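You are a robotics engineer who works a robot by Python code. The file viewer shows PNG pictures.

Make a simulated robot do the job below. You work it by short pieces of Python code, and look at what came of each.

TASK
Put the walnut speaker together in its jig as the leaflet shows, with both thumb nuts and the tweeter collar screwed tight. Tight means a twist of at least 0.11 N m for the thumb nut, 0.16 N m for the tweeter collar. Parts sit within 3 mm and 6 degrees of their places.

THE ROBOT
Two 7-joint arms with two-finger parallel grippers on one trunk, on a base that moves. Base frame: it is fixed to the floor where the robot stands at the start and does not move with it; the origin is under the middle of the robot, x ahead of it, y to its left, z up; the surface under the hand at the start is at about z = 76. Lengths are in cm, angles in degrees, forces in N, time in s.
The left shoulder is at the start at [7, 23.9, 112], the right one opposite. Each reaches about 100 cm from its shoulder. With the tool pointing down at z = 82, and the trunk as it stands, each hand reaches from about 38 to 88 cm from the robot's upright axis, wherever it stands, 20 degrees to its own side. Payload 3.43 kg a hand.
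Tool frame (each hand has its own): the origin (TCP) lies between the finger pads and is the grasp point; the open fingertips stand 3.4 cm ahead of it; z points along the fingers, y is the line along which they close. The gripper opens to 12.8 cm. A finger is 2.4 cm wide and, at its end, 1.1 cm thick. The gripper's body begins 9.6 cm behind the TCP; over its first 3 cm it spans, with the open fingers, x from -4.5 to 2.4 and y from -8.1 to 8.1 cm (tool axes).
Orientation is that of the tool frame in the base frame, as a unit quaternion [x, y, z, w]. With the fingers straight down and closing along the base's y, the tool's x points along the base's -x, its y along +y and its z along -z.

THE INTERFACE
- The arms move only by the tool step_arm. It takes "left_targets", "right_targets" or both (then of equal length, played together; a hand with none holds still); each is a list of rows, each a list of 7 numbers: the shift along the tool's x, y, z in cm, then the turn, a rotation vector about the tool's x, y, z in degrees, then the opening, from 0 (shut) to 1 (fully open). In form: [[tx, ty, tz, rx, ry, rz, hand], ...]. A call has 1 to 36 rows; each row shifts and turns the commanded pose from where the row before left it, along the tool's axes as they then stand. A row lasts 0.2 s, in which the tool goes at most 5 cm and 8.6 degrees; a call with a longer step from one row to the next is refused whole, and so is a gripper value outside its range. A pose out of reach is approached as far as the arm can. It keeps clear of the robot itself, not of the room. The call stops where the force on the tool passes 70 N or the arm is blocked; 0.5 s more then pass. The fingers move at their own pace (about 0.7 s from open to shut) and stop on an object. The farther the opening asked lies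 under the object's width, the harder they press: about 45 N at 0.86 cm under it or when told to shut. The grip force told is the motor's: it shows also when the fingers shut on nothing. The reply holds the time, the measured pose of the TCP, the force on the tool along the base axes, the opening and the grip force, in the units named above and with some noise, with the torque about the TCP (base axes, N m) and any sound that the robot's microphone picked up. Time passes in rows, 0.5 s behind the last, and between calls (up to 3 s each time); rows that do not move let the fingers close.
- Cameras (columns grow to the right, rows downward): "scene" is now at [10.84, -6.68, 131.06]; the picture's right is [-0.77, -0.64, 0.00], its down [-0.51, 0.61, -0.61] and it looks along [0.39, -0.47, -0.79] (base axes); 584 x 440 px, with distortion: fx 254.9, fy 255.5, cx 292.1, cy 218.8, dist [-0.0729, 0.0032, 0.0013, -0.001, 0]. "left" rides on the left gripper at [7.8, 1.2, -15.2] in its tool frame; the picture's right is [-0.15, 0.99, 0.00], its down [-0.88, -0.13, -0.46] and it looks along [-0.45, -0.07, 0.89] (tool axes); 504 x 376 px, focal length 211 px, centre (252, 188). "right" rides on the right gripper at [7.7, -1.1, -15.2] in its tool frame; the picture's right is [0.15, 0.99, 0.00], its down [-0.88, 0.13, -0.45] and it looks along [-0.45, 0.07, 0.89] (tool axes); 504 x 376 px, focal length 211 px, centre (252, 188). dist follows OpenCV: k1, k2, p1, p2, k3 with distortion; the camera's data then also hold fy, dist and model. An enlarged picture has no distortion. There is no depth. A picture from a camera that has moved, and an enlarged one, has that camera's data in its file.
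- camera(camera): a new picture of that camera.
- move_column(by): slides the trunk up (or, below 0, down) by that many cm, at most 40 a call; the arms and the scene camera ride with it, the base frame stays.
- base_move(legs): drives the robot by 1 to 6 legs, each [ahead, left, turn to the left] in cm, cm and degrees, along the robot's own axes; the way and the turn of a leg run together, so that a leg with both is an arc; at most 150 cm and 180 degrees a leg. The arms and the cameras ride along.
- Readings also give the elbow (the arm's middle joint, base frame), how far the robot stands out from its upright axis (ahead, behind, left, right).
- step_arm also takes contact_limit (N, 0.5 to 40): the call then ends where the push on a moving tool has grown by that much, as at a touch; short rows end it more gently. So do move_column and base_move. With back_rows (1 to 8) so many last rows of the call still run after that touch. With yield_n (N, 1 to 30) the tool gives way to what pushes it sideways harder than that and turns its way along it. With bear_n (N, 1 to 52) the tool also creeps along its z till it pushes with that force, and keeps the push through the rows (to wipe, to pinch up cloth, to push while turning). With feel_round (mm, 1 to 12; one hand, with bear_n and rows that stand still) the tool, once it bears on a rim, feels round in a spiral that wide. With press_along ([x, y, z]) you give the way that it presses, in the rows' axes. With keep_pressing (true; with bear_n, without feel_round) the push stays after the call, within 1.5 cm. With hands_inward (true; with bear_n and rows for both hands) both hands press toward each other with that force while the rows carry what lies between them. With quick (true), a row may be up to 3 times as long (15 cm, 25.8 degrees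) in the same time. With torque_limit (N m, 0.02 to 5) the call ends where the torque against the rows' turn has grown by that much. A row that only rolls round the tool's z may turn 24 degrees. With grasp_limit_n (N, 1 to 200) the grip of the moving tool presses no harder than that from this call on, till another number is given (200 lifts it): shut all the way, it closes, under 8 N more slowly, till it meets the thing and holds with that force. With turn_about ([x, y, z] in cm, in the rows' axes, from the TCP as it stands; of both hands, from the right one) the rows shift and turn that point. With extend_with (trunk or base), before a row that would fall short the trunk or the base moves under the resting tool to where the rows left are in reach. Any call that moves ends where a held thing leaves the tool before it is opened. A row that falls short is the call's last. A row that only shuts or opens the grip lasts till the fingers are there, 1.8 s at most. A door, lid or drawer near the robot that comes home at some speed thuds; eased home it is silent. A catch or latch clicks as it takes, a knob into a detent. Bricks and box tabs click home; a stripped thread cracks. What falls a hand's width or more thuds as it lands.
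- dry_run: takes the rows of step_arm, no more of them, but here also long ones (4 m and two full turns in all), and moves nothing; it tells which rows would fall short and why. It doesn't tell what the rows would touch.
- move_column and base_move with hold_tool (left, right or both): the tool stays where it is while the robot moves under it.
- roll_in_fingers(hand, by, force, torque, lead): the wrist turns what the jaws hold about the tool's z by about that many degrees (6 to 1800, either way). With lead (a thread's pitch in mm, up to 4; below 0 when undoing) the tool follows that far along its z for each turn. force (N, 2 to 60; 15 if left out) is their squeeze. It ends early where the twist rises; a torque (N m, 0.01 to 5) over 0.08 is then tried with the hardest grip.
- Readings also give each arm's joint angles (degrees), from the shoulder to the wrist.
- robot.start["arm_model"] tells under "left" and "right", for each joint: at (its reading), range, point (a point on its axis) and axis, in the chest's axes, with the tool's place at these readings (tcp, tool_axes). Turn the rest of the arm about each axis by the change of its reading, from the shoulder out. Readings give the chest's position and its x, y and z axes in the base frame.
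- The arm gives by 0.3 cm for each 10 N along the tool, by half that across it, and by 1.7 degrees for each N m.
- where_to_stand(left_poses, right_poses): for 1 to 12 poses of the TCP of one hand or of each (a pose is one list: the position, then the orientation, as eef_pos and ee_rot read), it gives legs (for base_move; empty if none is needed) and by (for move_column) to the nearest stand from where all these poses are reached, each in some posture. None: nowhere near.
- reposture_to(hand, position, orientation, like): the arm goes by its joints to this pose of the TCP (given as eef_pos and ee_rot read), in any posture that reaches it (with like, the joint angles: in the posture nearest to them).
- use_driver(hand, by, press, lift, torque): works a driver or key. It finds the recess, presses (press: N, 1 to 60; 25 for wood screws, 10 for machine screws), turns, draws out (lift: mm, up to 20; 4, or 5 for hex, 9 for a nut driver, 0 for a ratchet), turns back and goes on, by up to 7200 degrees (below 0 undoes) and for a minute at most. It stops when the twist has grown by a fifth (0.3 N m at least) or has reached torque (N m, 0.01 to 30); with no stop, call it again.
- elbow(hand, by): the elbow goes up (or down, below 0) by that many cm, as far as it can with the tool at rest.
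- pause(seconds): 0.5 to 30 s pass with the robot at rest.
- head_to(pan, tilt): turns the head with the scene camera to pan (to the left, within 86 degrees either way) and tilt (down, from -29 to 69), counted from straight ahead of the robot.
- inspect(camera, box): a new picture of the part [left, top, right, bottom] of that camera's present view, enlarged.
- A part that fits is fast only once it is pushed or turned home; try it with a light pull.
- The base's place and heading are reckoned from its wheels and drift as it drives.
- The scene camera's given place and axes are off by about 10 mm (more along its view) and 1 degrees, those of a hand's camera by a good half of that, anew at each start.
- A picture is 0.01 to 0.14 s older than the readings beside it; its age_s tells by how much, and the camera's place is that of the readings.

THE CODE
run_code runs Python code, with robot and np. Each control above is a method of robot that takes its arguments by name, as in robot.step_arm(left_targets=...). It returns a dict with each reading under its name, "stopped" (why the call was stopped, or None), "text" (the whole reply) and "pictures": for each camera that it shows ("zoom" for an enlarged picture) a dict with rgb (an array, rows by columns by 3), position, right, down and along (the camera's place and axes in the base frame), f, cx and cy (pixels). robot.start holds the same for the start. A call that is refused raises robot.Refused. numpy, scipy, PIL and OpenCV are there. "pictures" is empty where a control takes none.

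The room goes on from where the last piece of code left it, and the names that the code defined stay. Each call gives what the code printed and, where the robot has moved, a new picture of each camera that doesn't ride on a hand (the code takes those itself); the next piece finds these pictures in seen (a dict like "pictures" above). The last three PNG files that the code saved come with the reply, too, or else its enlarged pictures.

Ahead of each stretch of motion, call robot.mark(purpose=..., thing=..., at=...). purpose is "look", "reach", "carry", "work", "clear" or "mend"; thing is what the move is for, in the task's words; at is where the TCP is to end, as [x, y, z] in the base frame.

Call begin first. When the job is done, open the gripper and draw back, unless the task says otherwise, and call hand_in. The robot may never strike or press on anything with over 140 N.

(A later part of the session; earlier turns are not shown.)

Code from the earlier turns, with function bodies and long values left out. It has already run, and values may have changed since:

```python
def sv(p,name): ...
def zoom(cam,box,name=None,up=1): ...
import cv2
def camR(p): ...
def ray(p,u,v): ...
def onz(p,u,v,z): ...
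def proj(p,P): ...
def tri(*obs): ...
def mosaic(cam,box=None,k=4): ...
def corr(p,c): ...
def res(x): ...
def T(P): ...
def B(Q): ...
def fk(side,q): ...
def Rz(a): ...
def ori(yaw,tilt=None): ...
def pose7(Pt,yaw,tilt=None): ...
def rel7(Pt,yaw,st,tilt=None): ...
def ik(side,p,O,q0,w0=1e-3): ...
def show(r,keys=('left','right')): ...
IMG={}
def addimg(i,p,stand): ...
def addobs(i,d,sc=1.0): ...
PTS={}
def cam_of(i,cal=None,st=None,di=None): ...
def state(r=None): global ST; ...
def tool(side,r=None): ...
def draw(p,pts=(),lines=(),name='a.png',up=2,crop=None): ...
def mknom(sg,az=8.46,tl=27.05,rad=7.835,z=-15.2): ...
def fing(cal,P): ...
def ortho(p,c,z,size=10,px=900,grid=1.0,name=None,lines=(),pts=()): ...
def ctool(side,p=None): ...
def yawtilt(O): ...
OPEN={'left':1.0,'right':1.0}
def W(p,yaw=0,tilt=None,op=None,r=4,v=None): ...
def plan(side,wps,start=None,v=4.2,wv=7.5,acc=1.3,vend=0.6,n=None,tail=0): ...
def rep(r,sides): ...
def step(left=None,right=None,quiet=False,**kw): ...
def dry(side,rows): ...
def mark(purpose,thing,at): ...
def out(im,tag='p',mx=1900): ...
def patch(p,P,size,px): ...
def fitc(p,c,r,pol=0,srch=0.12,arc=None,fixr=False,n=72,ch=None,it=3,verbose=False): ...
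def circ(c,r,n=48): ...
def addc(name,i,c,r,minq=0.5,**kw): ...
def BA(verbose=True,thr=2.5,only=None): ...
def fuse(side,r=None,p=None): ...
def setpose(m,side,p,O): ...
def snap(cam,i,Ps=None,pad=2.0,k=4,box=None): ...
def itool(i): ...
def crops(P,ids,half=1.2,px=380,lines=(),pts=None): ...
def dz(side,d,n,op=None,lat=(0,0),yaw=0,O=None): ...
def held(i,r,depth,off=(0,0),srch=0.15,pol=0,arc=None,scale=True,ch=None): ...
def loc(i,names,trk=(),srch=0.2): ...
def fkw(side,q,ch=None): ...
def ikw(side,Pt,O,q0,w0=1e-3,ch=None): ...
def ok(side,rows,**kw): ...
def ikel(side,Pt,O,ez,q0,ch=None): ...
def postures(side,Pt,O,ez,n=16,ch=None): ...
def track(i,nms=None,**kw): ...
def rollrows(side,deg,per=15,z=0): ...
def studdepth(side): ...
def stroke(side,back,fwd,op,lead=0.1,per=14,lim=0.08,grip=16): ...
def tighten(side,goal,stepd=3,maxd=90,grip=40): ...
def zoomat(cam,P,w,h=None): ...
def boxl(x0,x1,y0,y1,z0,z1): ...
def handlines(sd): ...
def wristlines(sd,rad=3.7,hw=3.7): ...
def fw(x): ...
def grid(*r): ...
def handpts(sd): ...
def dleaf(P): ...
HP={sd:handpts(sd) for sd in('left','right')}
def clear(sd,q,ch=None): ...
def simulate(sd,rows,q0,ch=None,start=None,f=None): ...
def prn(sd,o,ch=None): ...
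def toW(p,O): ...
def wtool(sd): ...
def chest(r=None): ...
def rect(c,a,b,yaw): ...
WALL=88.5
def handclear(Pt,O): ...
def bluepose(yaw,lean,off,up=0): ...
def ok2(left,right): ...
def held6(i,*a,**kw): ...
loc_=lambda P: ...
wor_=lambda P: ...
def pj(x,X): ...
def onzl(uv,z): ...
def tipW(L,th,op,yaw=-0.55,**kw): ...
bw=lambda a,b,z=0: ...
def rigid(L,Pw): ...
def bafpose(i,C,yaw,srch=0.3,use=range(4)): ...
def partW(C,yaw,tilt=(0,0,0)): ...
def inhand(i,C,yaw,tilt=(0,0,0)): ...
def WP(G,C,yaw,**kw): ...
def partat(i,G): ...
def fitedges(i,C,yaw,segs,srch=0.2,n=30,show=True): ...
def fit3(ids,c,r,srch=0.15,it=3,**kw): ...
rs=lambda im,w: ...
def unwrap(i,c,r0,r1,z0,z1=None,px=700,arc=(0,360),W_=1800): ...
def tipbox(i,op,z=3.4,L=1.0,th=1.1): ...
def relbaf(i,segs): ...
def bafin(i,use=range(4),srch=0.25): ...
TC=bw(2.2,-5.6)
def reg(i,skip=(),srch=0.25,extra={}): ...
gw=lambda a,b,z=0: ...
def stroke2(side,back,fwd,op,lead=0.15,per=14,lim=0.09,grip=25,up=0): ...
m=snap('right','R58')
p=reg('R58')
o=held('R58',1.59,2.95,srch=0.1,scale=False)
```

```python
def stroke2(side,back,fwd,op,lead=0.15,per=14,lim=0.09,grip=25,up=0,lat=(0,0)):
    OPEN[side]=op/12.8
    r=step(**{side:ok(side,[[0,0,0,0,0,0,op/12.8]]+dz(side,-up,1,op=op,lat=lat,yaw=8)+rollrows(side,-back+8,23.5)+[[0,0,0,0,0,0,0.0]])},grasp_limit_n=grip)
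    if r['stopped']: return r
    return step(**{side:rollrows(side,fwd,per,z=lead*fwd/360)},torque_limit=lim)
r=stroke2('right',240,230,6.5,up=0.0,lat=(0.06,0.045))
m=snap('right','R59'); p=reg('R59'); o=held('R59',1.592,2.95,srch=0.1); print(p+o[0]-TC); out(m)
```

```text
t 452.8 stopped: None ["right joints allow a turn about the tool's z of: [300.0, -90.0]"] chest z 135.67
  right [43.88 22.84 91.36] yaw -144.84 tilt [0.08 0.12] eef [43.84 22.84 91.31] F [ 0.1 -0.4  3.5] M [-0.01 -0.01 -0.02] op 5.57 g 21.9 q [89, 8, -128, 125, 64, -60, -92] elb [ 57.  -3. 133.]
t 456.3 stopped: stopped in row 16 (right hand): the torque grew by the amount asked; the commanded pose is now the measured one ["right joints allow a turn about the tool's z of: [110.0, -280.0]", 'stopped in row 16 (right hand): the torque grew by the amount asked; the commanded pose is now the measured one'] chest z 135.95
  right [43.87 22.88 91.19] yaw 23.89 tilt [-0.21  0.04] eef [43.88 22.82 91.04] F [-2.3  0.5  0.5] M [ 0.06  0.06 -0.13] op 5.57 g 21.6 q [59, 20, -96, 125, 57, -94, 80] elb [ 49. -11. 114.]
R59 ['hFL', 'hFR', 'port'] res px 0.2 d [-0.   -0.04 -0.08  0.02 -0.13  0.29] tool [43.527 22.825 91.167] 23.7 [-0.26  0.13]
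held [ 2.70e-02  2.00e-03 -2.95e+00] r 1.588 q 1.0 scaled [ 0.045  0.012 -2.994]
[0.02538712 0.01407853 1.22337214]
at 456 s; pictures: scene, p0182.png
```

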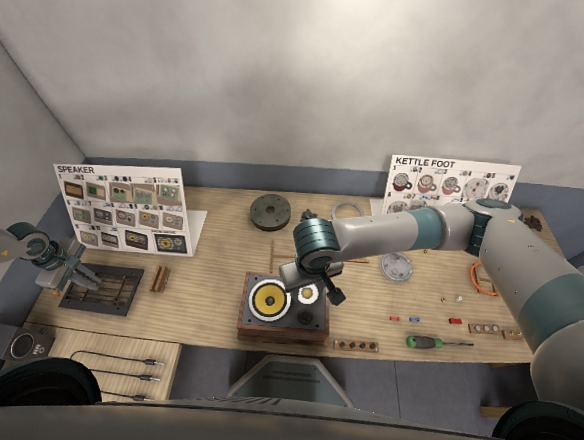

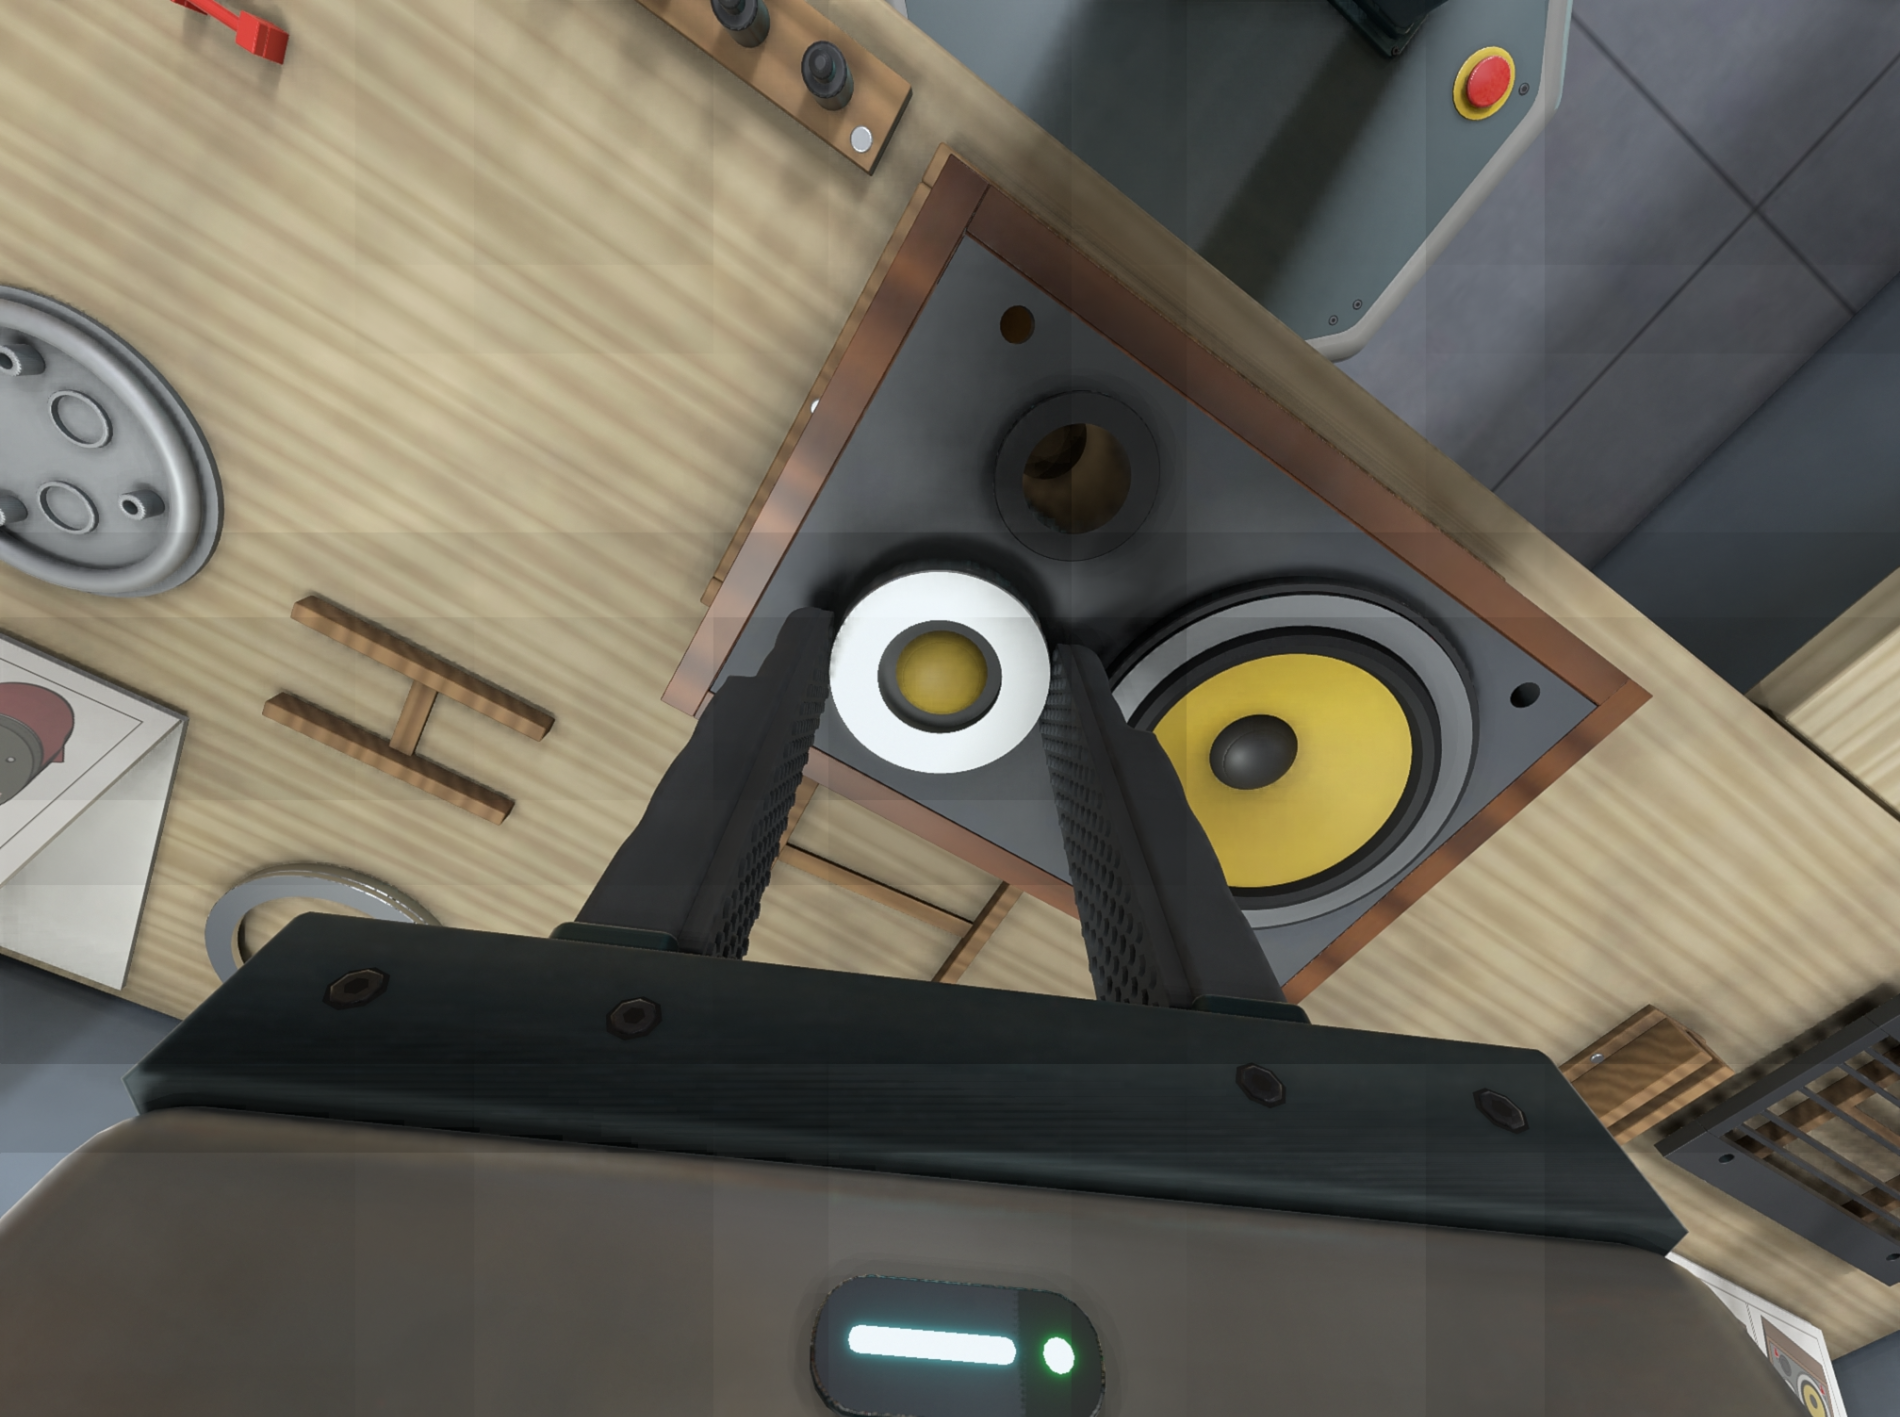

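```python
r=tighten('right',0.21,stepd=2,maxd=24,grip=40)
print(r['text'])
```

```text
2 Mz 0.17 yaw 23.8 F [3.2, 1.5, -0.1] g 34.6 []
4 Mz 0.2 yaw 22.0 F [4.1, 2.1, -0.8] g 35.2 []
6 Mz 0.21 yaw 19.7 F [1.6, 0.8, 0.0] g 34.5 []
clock: 459.0
left_eef_pos: [97.12, 7.69, 83.51]
left_ee_rot: [-0.263, 0.965, 0.0, 0.0]
left_force: [-0.3, -0.3, -0.7]
left_torque: [-0.01, -0.04, 0.0]
left_opening: 1.09
left_grasp_force: 0.0
left_joint angles: [60.0, 85.8, -107.3, 99.2, -103.0, 44.1, -70.0]
left_elbow: [89.15, 29.95, 131.88]
right_eef_pos: [42.39, -25.49, 91.04]
right_ee_rot: [0.332, 0.943, -0.001, -0.002]
right_force: [1.6, 0.8, 0.0]
right_torque: [-0.03, -0.05, 0.21]
right_opening: 5.57
right_grasp_force: 34.5
right_joint angles: [58.7, 19.7, -95.1, 124.7, 56.9, -94.4, 83.7]
right_elbow: [16.38, -46.99, 114.08]
right joints allow a turn about the tool's z of: [100.0, -290.0]
trunk travel left (down, up): [-84.0, 10.0]
robot x, y, heading: [25.8, 6.83, -60.2]
stands out: [50.8, 29.9, 73.1, 41.8]
chest position: [26.27, 6.77, 135.81]
chest axes: [[0.499, -0.8666, -0.0029], [0.8666, 0.4991, -0.0021], [0.0033, -0.0014, 1.0]]
head pan, tilt: [5.0, 55.0]
at 459 s; pictures: scene
```

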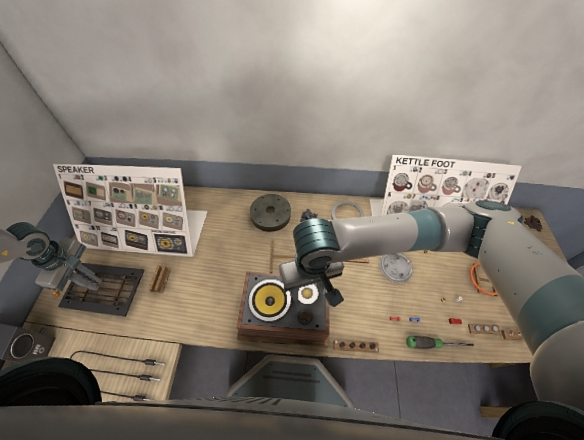

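```python
r=tighten('right',0.235,stepd=3,maxd=9,grip=40)
m=snap('right','R60'); p=reg('R60'); o=held('R60',1.592,2.98,srch=0.1); print(p+o[0]-TC, ST['right_torque'])
```

```text
3 Mz 0.25 yaw 17.1 F [3.5, 2.3, 0.4] g 35.2 []
R60 ['hFL', 'hFR', 'hBL', 'port'] res px 0.1 d [-0.1  -0.01 -0.1  -0.    0.02 -0.01] tool [43.524 22.831 91.193] 17.29 [-0.37  0.14]
held [ 4.20e-02 -2.00e-03 -2.98e+00] r 1.591 q 1.0 scaled [ 0.046 -0.    -2.989]
[0.02378655 0.00750194 1.25395065] [-0.01, -0.03, 0.25]
at 460 s; pictures: scene, 3169_zoom.png, 3170_zoom.png, 3171_zoom.png
```

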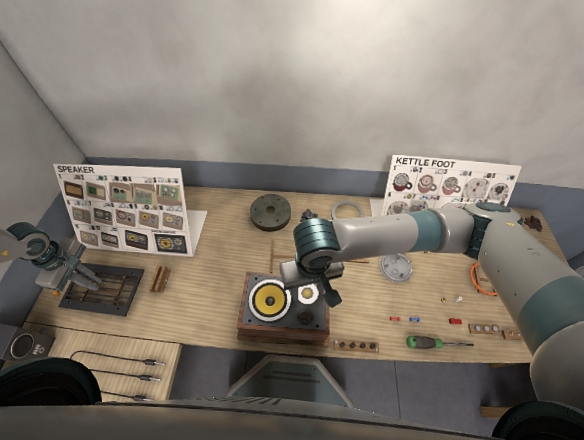

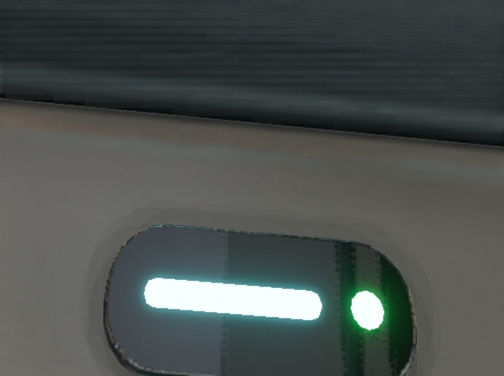

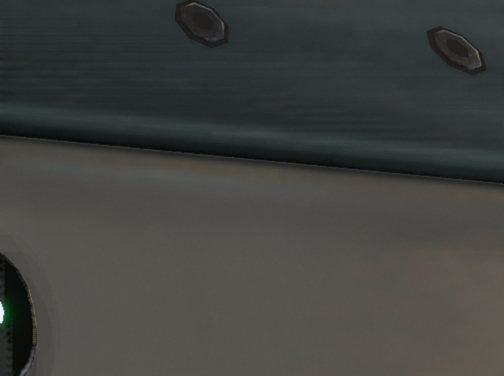

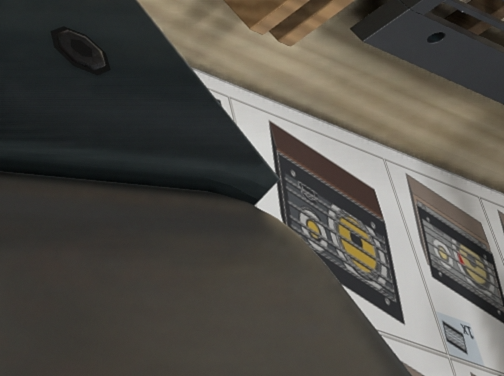

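```python
c0=np.array([78.3,8.3,76.7])
vis=[]
for i in IMG:
    try:
        c=cam_of(i); uv=proj(c,B(circ(c0,6,16))); h,w=c['rgb'].shape[:2]
        ins=((uv[:,0]>0)&(uv[:,0]<w)&(uv[:,1]>0)&(uv[:,1]<(h if i[0]=='S' else min(h,950)))).mean()
        if ins>0.8: vis.append((i,round(ins,2),round(float(np.linalg.norm(B(c0)-c['position'])),0)))
    except Exception as e: pass
print(vis)
ids=[v[0] for v in sorted(vis,key=lambda v:v[2])][:8]
ims=[ortho(cam_of(i),c0[:2],76.7,size=16,px=470,grid=2) for i in ids]
for im_,i in zip(ims,ids): cv2.putText(im_,i,(200,240),0,0.8,(255,0,0),2)
ims+= [np.zeros_like(ims[0])]*(8-len(ims))
out(np.vstack([np.hstack(ims[:4]),np.hstack(ims[4:])]))
```

```text
[('S0', np.float64(1.0), 85.0), ('R0', np.float64(1.0), 48.0), ('S1', np.float64(1.0), 87.0), ('L1', np.float64(1.0), 67.0), ('S2', np.float64(1.0), 97.0), ('S3', np.float64(1.0), 92.0), ('S5', np.float64(1.0), 91.0), ('S6', np.float64(1.0), 96.0), ('S7', np.float64(1.0), 97.0), ('S9', np.float64(1.0), 97.0), ('S10', np.float64(1.0), 97.0), ('S11', np.float64(1.0), 97.0), ('S12', np.float64(1.0), 97.0), ('S13', np.float64(1.0), 97.0), ('S14', np.float64(1.0), 97.0), ('S15', np.float64(1.0), 97.0), ('S16', np.float64(1.0), 97.0)]
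at 460 s; pictures: p0183.png
```

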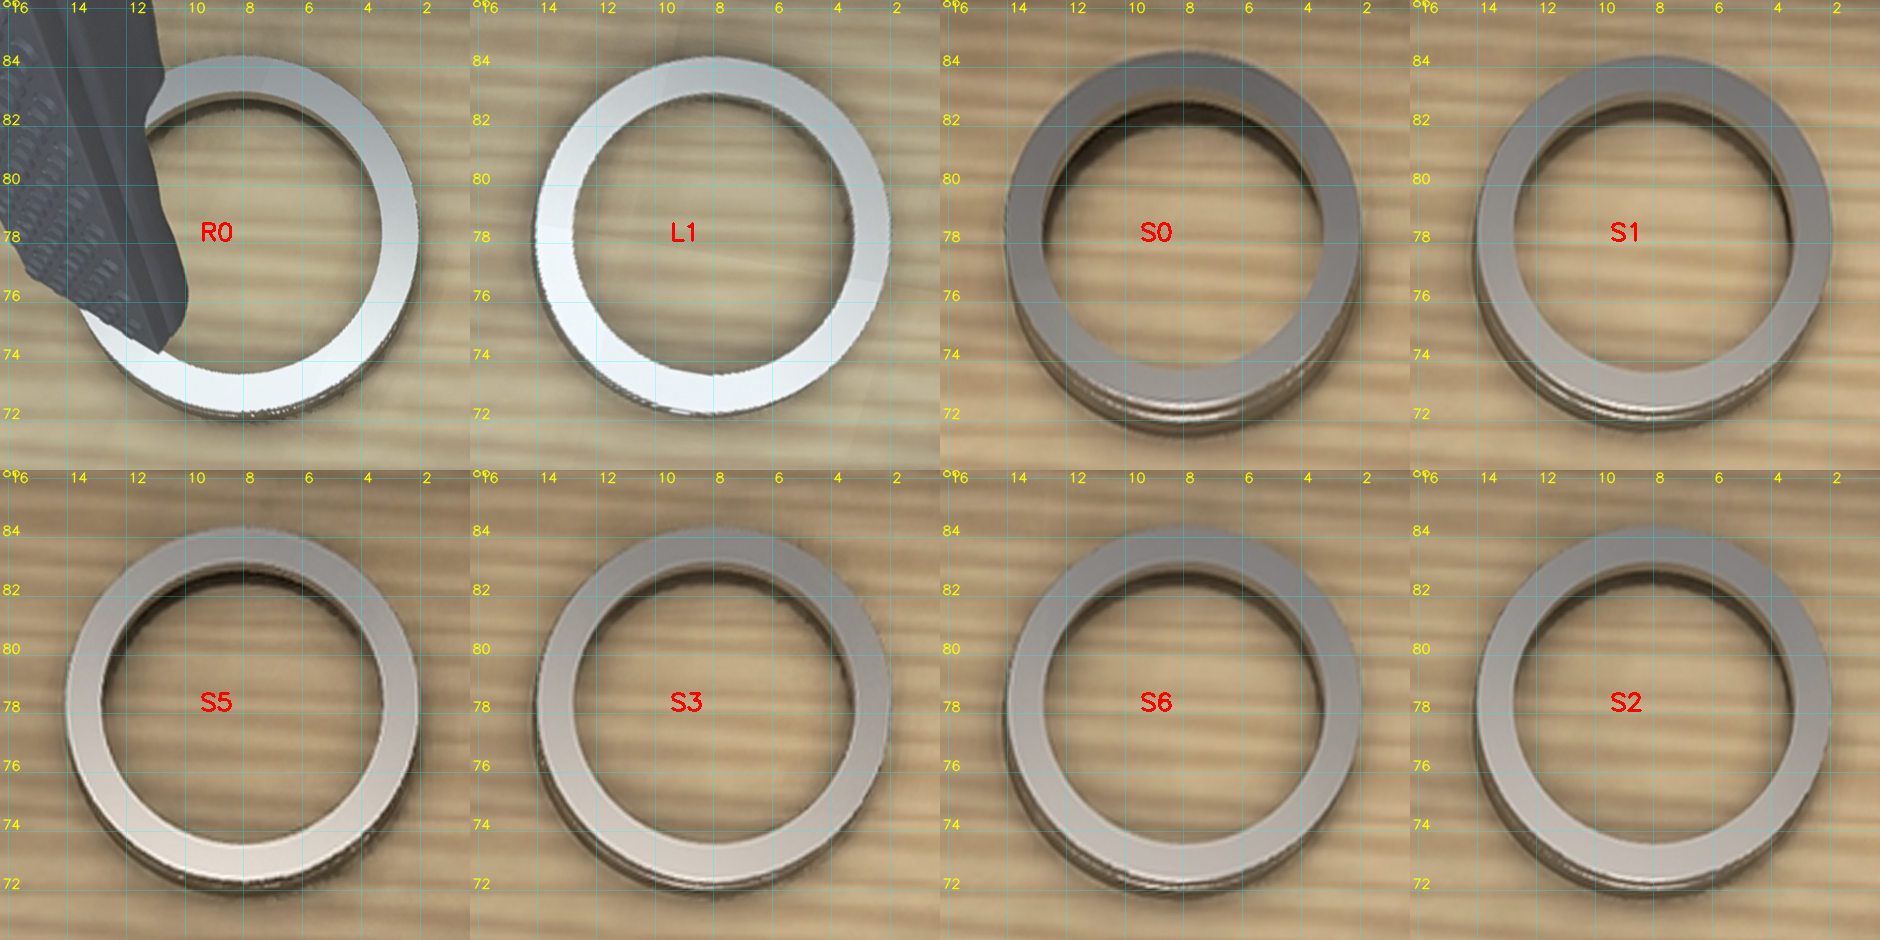

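```python
ci,ri=fit3(['R0','L1','S0','S1','S5','S6','S16'],[78.33,8.05,76.75],4.78,srch=0.25,pol=1,ch=(-1,0,2))
co,ro=fit3(['R0','L1','S0','S1','S5','S6','S16'],ci,6.03,srch=0.2,pol=-1,ch=(-1,0,2))
L=[circ(ci,ri),circ(ci,ro),circ([ci[0],ci[1],75.92],ro)]
out(np.hstack([crops(ci,['L29','R59'],half=8,px=950,lines=L)]))
out(np.hstack([crops(ci+[-5,2,0],['R54','S0'],half=5,px=950,lines=L)]))
```

```text
c [78.251  8.036 76.88 ] r 4.792 [('R0', [0.02, 0.05], np.float64(4.79), 0.65), ('L1', [0.03, 0.02], np.float64(4.78), 0.88), ('S0', [0.01, -0.02], np.float64(4.81), 0.58), ('S1', [-0.01, -0.01], np.float64(4.79), 0.74), ('S5', [-0.02, 0.01], np.float64(4.79), 0.92), ('S6', [-0.02, -0.01], np.float64(4.79), 0.72), ('S16', [-0.03, -0.05], np.float64(4.81), 0.51)]
c [78.258  8.038 76.791] r 6.013 [('R0', [0.05, 0.06], np.float64(6.04), 0.71), ('L1', [0.03, 0.02], np.float64(6.04), 0.82), ('S0', [0.0, -0.0], np.float64(5.98), 0.68), ('S1', [-0.04, -0.01], np.float64(5.98), 0.74), ('S5', [0.01, 0.01], np.float64(6.01), 0.88), ('S6', [-0.02, -0.02], np.float64(6.01), 0.65), ('S16', [-0.01, -0.1], np.float64(6.04), 0.44)]
at 460 s; pictures: p0184.png, p0185.png
```

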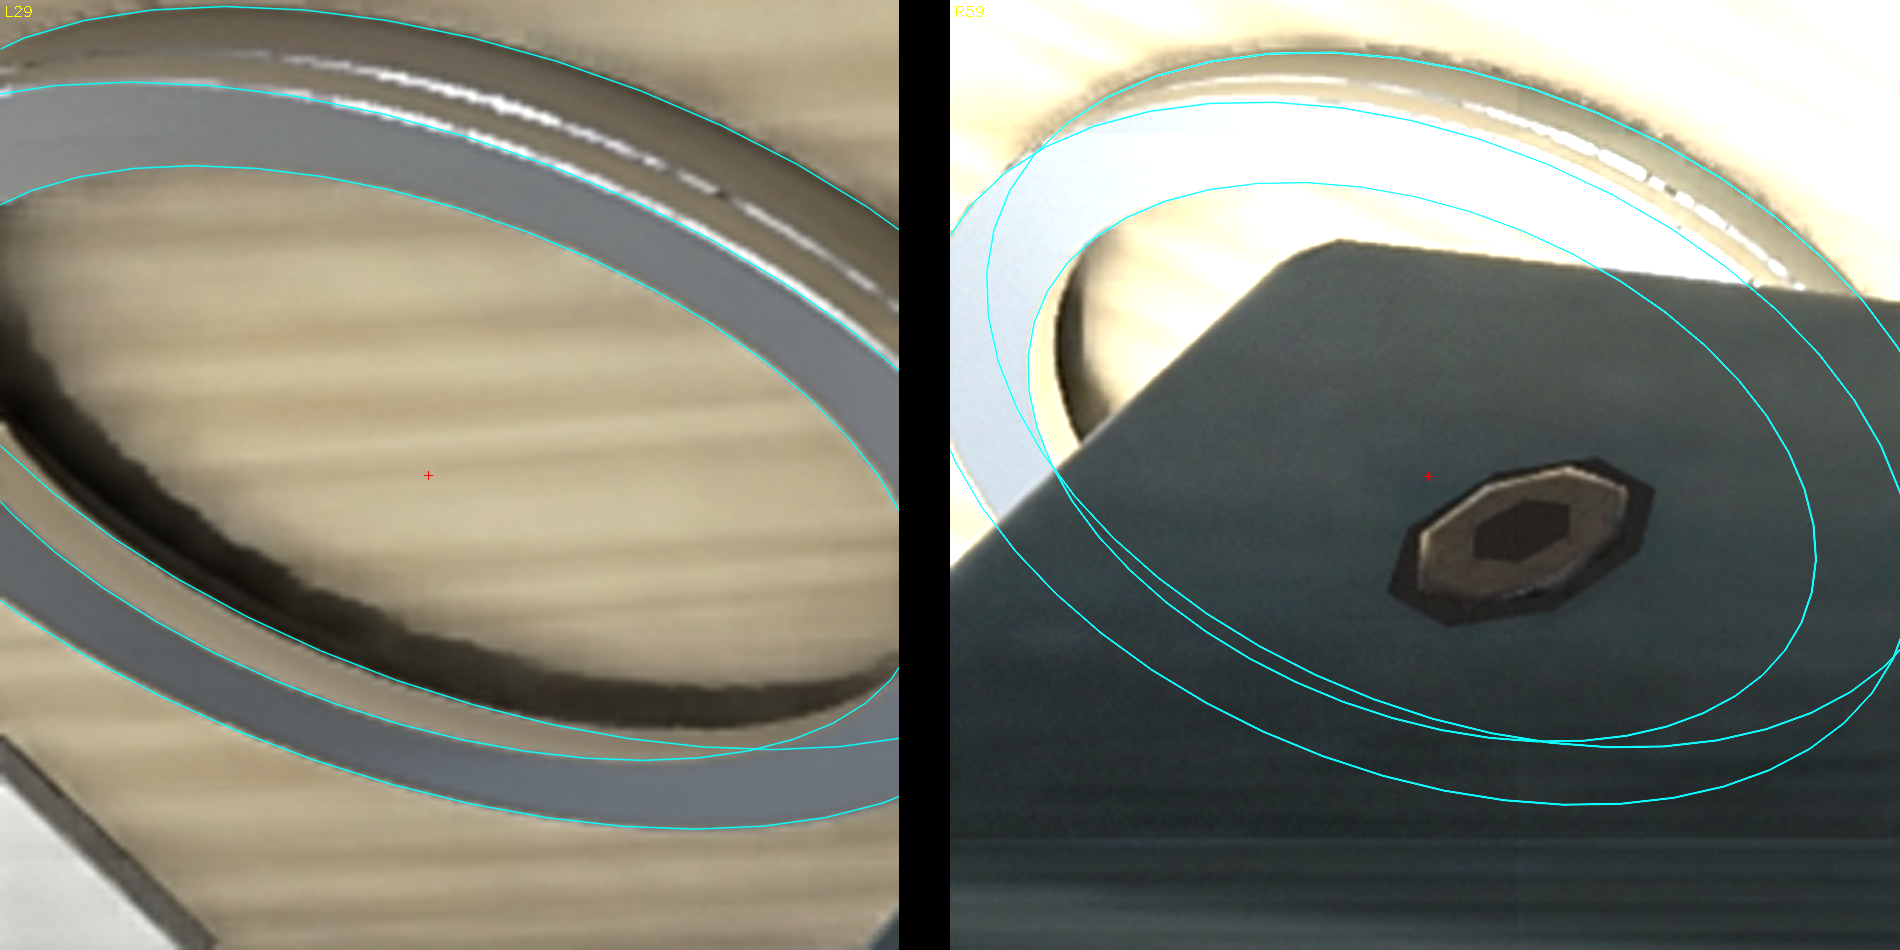

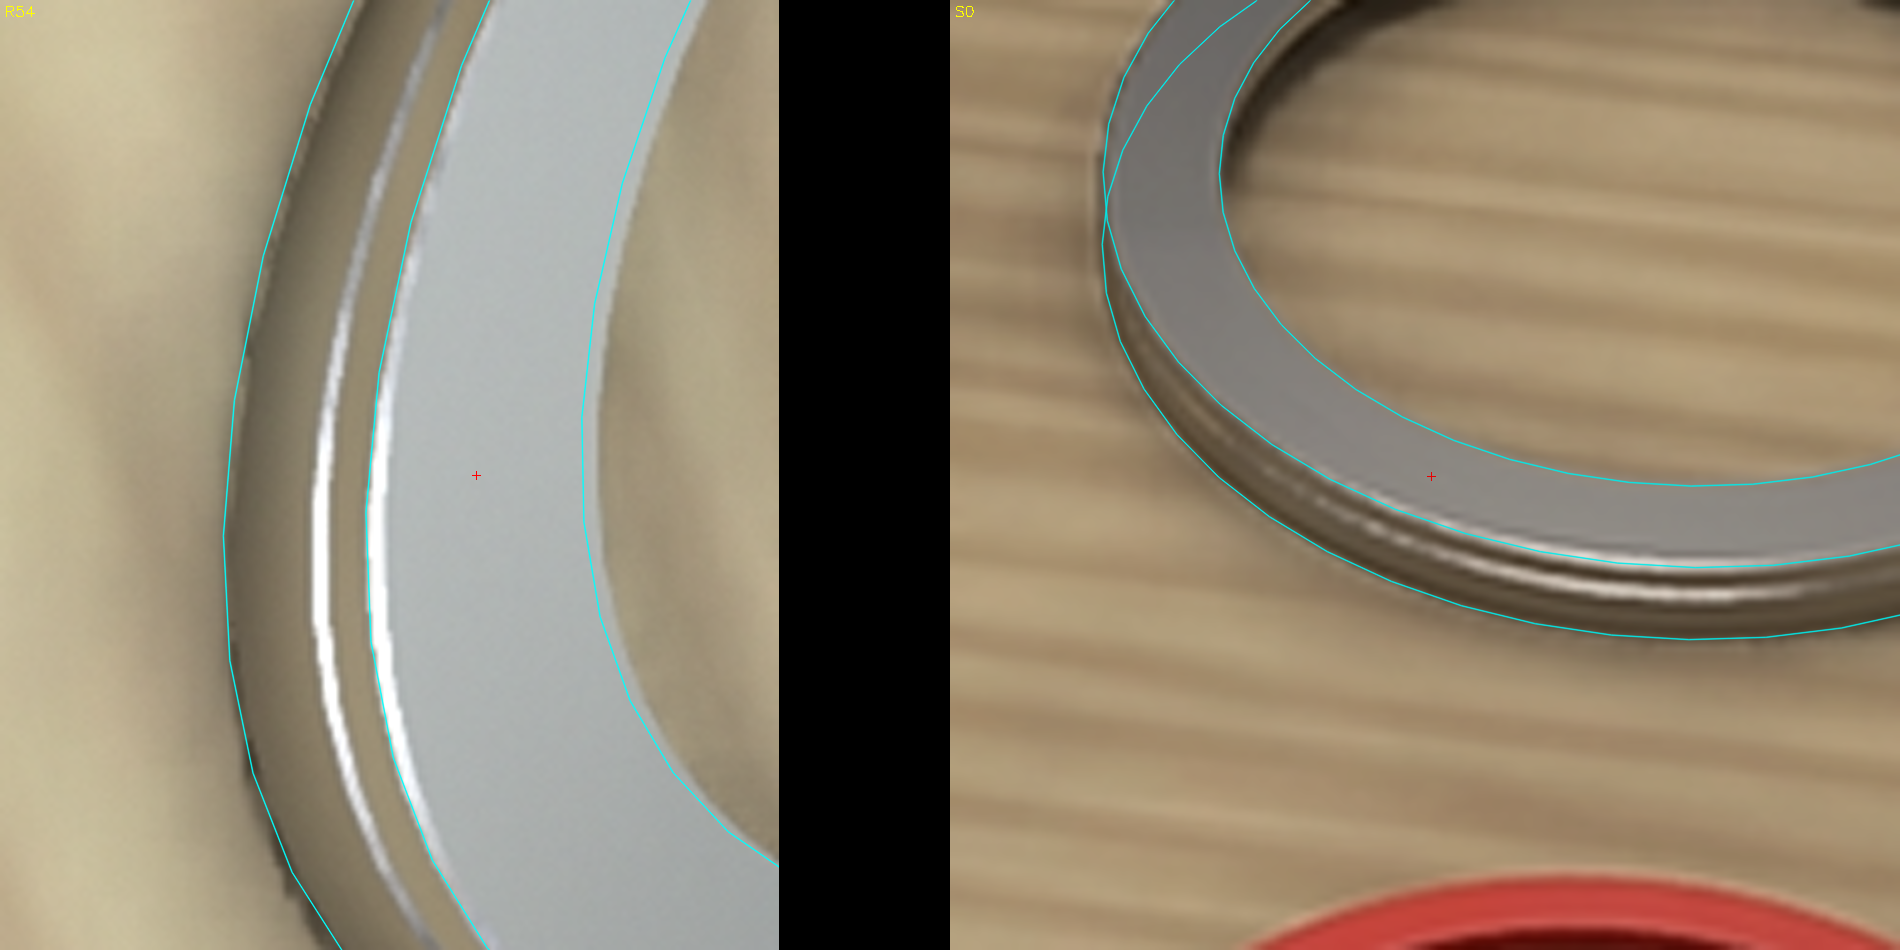

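```python
TR=np.array([78.25,8.04,76.85])
print({k:T(PTS[k]).round(1).tolist() for k in PTS if k[0]=='k'})
c=cam_of('S6'); 
A0=np.array([67.5,-1,75.9]);A1=np.array([83,-1,102])
def dk(P):
    P=np.atleast_2d(P); e=A1-A0; L=np.linalg.norm(e); e=e/L; d=P-A0; s_=np.clip(d@e,0,L); u=np.clip(d[:,1],-42,0)
    return np.linalg.norm(d-s_[:,None]*e-u[:,None]*np.array([0,1,0]),axis=1)
for y in(-90,0,15,25,35,45,60):
    H=T(HP['right']@ori(y).T+B([78.25,8.04,79.7])); print(y,dk(H).min().round(1),(WALL-H[:,0].max()).round(1))
out(np.hstack([crops([75,-1,88],['S6','S0'],half=20,px=900,lines=[np.array([A0,A1])])]))
```

```text
{'k1': [71.9, 33.7, 79.1], 'k2': [76.8, 30.3, 79.1], 'k3': [81.3, 34.2, 79.1], 'k4': [70.8, 39.6, 79.1], 'k5': [76.3, 42.1, 79.1], 'k6': [81.8, 40.0, 79.1], 'kb1': [58.1, -3.8, 76.8], 'kb2': [61.2, -8.3, 76.9], 'kleafB': [67.4, -1.2, 76.4], 'kleafR': [67.1, -43.2, 76.5]}
-90 4.5 3.4
0 2.2 5.7
15 1.9 5.3
25 2.0 5.1
35 2.8 4.4
45 3.8 3.7
60 1.9 3.2
at 460 s; pictures: p0186.png
```

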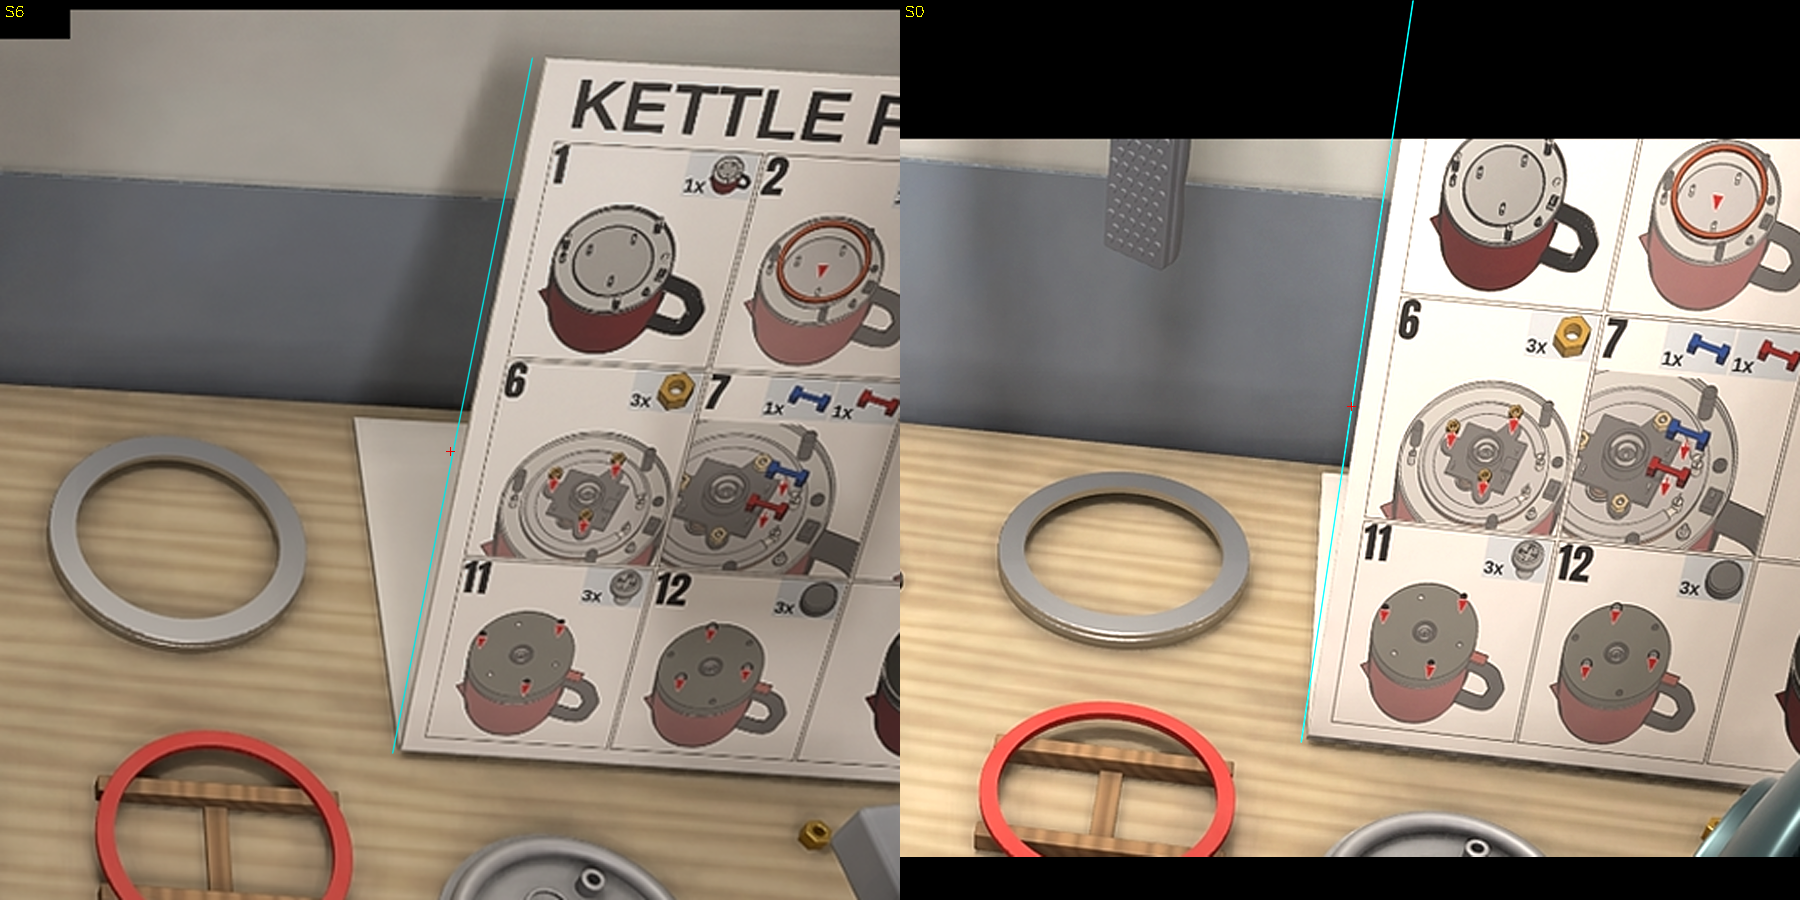

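```python
print(WALL)
BOX=np.array([[x,y,z] for x in(-4.5,-1,2.4) for y in np.linspace(-8.1,8.1,7) for z in(-9.6,-11,-12.6)])
HB=np.vstack([HP['right'],BOX])
def chk(o,sd='right'):
    for p,q,e in o:
        t,O,pts=fkw(sd,q,None); H=T(HB@O.T+t); pts=T(pts); f=pts[4]-pts[5]; f/=np.linalg.norm(f); F=pts[5]+np.linspace(0,28,29)[:,None]*f
        print(p.round(1),q.round(0).astype(int).tolist(),round(e,2),pts[3].round(0),'leaf %.1f arm %.1f wall %.1f'%(dk(H).min(),dk(F).min()-4.6,WALL-H[:,0].max()))
OPEN['right']=6.6/12.8
wr=[W([43.6,22.8,94],17,op=7.5,r=2.5),W([55,19,94],24,op=12.8,r=8),W([73,12.5,87],38,r=5),W([78.2,8.3,83],40,r=2),W([78.25,8.04,81.4],40)]
rr=plan('right',wr,start=itool('R60')); print(len(rr)); OPEN['right']=0
chk(simulate('right',rr,ST['right_joint angles'])); ok('right',rr+dz('right',2,2,op=12.8,O=ori(40)));
```

```text
88.5
14
[43.4 22.9 92.5] [59, 20, -94, 126, 58, -96, 87] 0.0 [ 49. -10. 115.] leaf 33.1 arm 29.5 wall 38.4
[45.  22.3 94. ] [61, 21, -92, 126, 60, -96, 85] 0.0 [ 49. -11. 116.] leaf 32.2 arm 29.6 wall 36.8
[48.4 21.2 94. ] [63, 23, -91, 122, 62, -93, 77] 0.0 [ 50. -13. 117.] leaf 29.3 arm 29.5 wall 33.1
[52.1 19.9 93.9] [64, 25, -90, 117, 64, -91, 69] 0.0 [ 50. -14. 119.] leaf 26.0 arm 29.4 wall 29.2
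[55.8 18.7 93.2] [65, 26, -90, 111, 65, -88, 60] 0.0 [ 50. -14. 119.] leaf 22.5 arm 28.2 wall 25.3
[59.4 17.4 92.2] [66, 26, -90, 105, 66, -85, 51] 0.0 [ 50. -15. 120.] leaf 19.0 arm 26.1 wall 21.4
[62.9 16.1 91. ] [67, 26, -90, 98, 67, -83, 42] 0.0 [ 50. -15. 120.] leaf 15.8 arm 23.4 wall 17.7
[66.4 14.9 89.6] [67, 25, -90, 91, 68, -80, 33] 0.0 [ 50. -14. 120.] leaf 12.8 arm 20.4 wall 14.0
[69.8 13.6 88.3] [67, 24, -90, 83, 70, -78, 24] 0.0 [ 51. -13. 120.] leaf 9.5 arm 17.1 wall 10.3
[73.1 12.  86.7] [67, 22, -90, 74, 71, -76, 15] 0.0 [ 51. -12. 120.] leaf 6.0 arm 13.7 wall 6.9
[75.5 10.4 85.1] [66, 20, -90, 66, 72, -73, 8] 0.0 [ 51. -11. 119.] leaf 3.6 arm 10.6 wall 4.4
[77.2  9.  83.8] [65, 19, -89, 59, 73, -72, 2] 0.0 [ 51. -10. 119.] leaf 2.3 arm 8.2 wall 2.7
[78.1  8.2 82.5] [65, 17, -89, 54, 74, -70, -2] 0.0 [ 51.  -9. 118.] leaf 2.6 arm 6.7 wall 1.8
[78.1  8.  81.6] [64, 17, -89, 53, 74, -70, -3] 0.0 [ 51.  -8. 118.] leaf 2.6 arm 6.2 wall 1.7
at 460 s; pictures: scene
```

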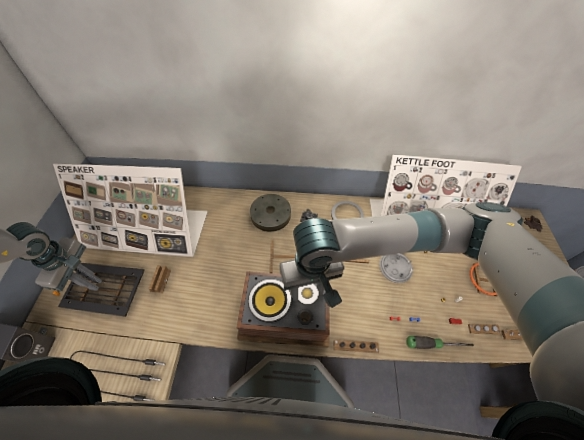

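```python
mark('reach','trim ring',[78.25,8.04,79.7])
OPEN['right']=6.6/12.8
wr=[W([43.6,22.8,94],17,op=7.5,r=2.5),W([55,19,94],24,op=12.8,r=8),W([73,12.5,87],36,r=5),W([78.2,8.3,83],38,r=2),W([78.25,8.04,81.4],38)]
rr=[[0,0,0,0,0,0,6.6/12.8]]+plan('right',wr,start=itool('R60'))
r=step(right=ok('right',rr))
m=snap('right','R61'); o=held('R61',4.79,4.55,srch=0.4,pol=1,ch=(-1,0,2),scale=True); out(m)
```

```text
t 463.5 stopped: None ["right joints allow a turn about the tool's z of: [180.0, -170.0]"] chest z 135.83
  right [78.37  7.24 81.49] yaw 37.08 tilt [ 0.46 -0.06] eef [78.23  7.31 81.53] F [ 0.7  0.3 -0.1] M [-0.01 -0.    0.03] op 12.76 g 0.0 q [64, 18, -88, 54, 73, -70, 0] elb [ 51. -10. 118.]
held [ 0.081  0.565 -4.55 ] r 4.704 q 0.46 scaled [ 0.194  0.684 -4.918]
at 464 s; pictures: scene, p0187.png
```

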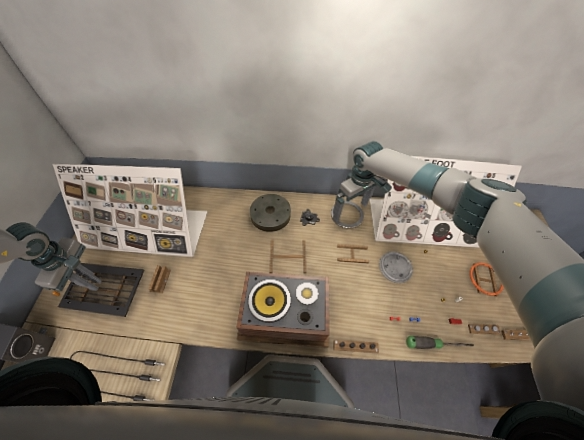

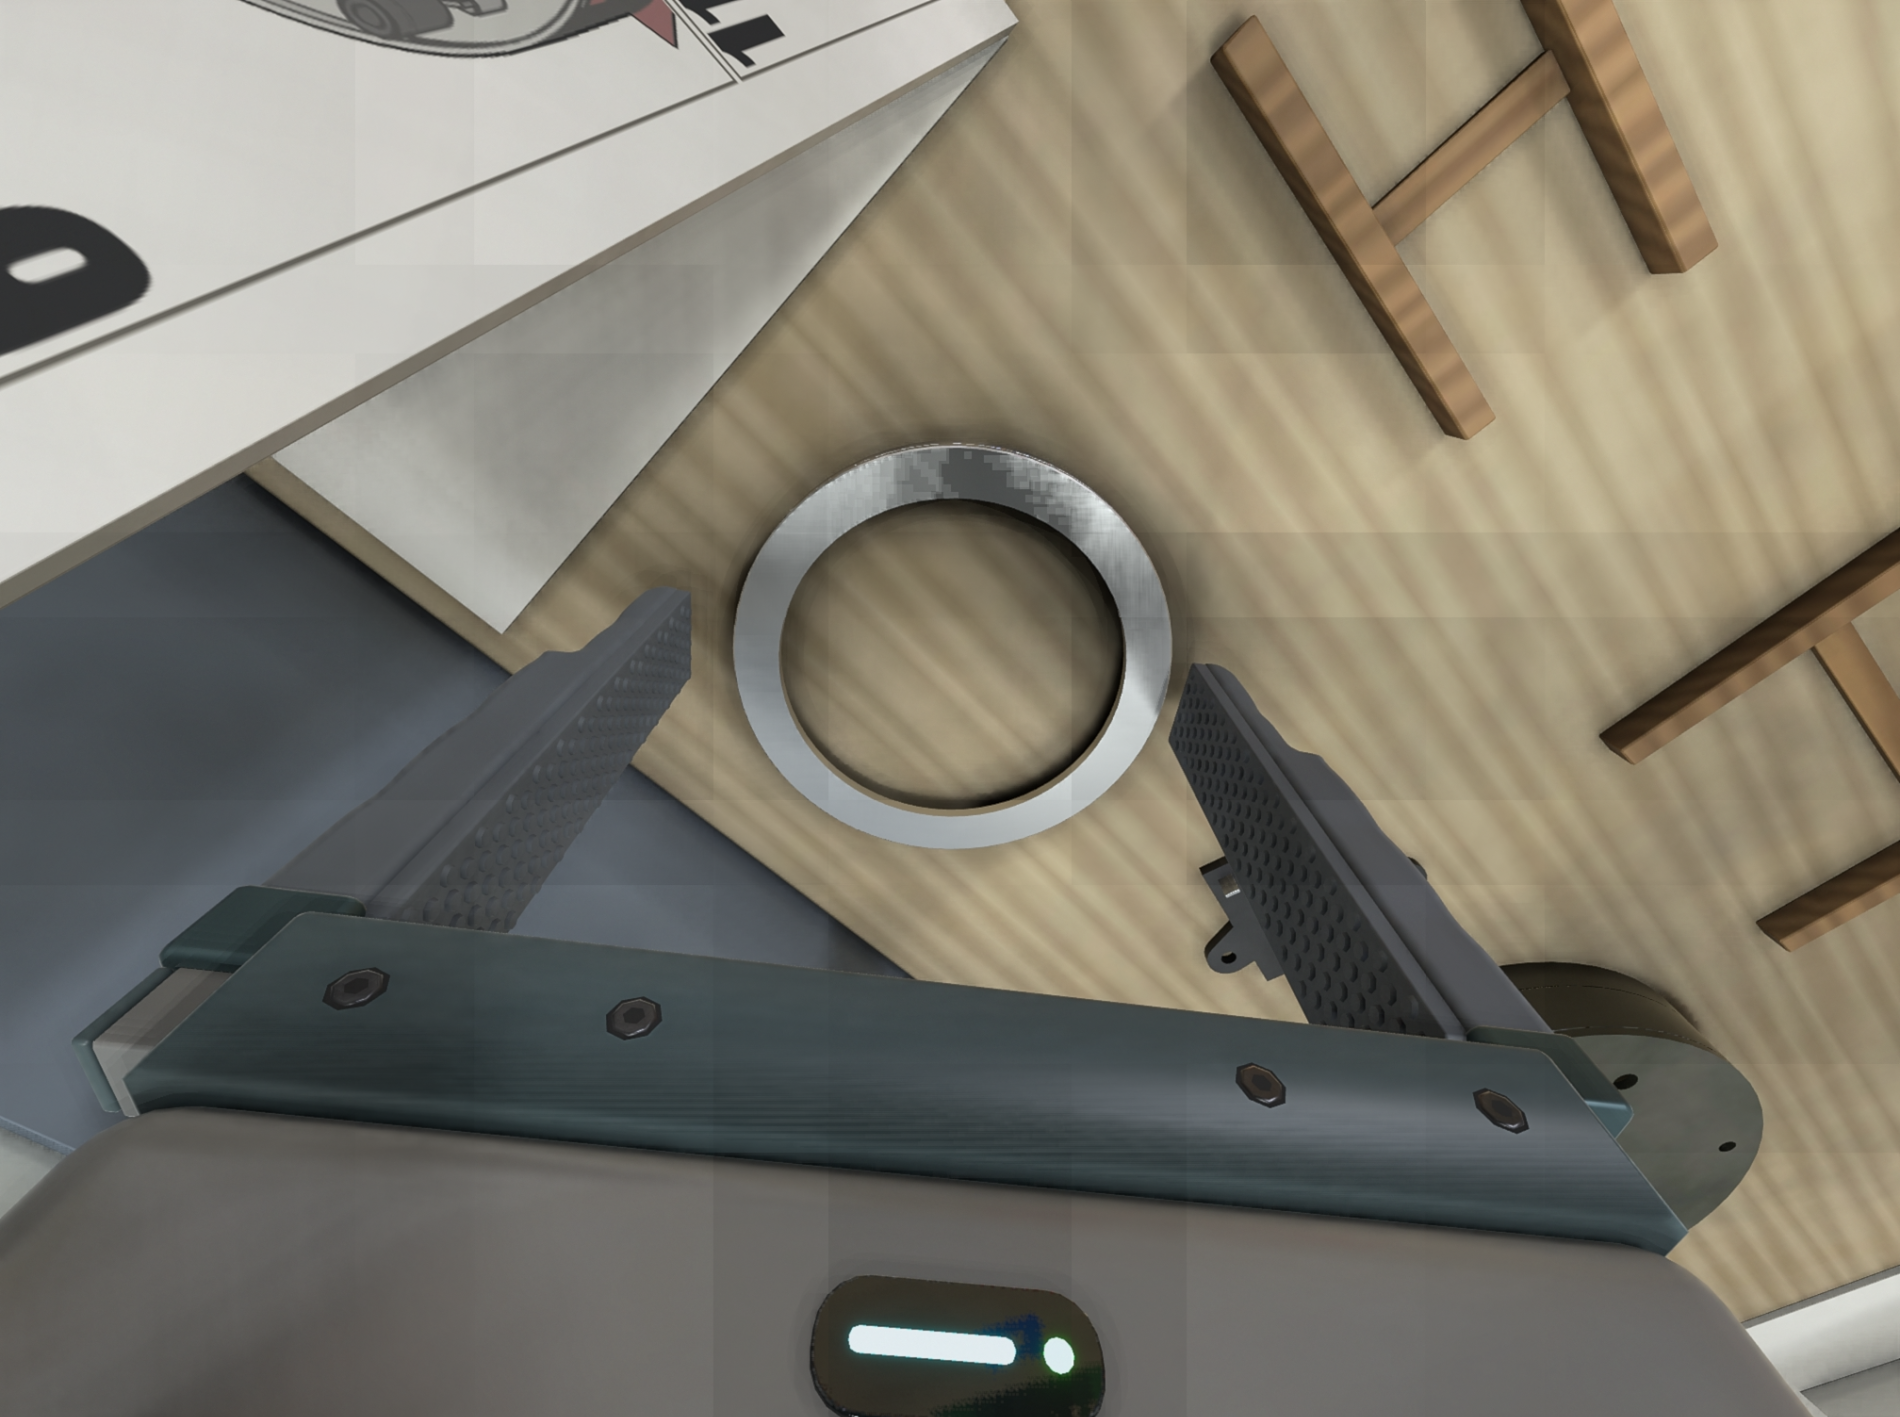

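```python
o=held('R61',6.03,4.65,off=(0,0.6),srch=0.25,pol=1,ch=(1,0,-1.3),scale=True)
o=held('R61',6.03,4.65,off=(0,0.6),srch=0.25,pol=0,scale=True)
o2=held('R61',4.79,4.65,off=o[0][:2],srch=0.1,pol=0,scale=True)
p,O=itool('R61'); print(T(p))
out(crops(o[1],['R61'],half=8,px=1000,lines=[circ(o[1],o[2]),circ(o2[1],o2[2])]+tipbox('R61',12.76)))
```

```text
held [ 0.198  0.707 -4.65 ] r 6.059 q 0.82 scaled [ 0.168  0.675 -4.553]
held [ 0.193  0.702 -4.65 ] r 6.059 q 0.81 scaled [ 0.163  0.67  -4.553]
held [ 0.22   0.723 -4.65 ] r 4.815 q 0.99 scaled [ 0.187  0.689 -4.547]
[78.03463607  7.4355787  81.51088504]
at 464 s; pictures: p0188.png
```

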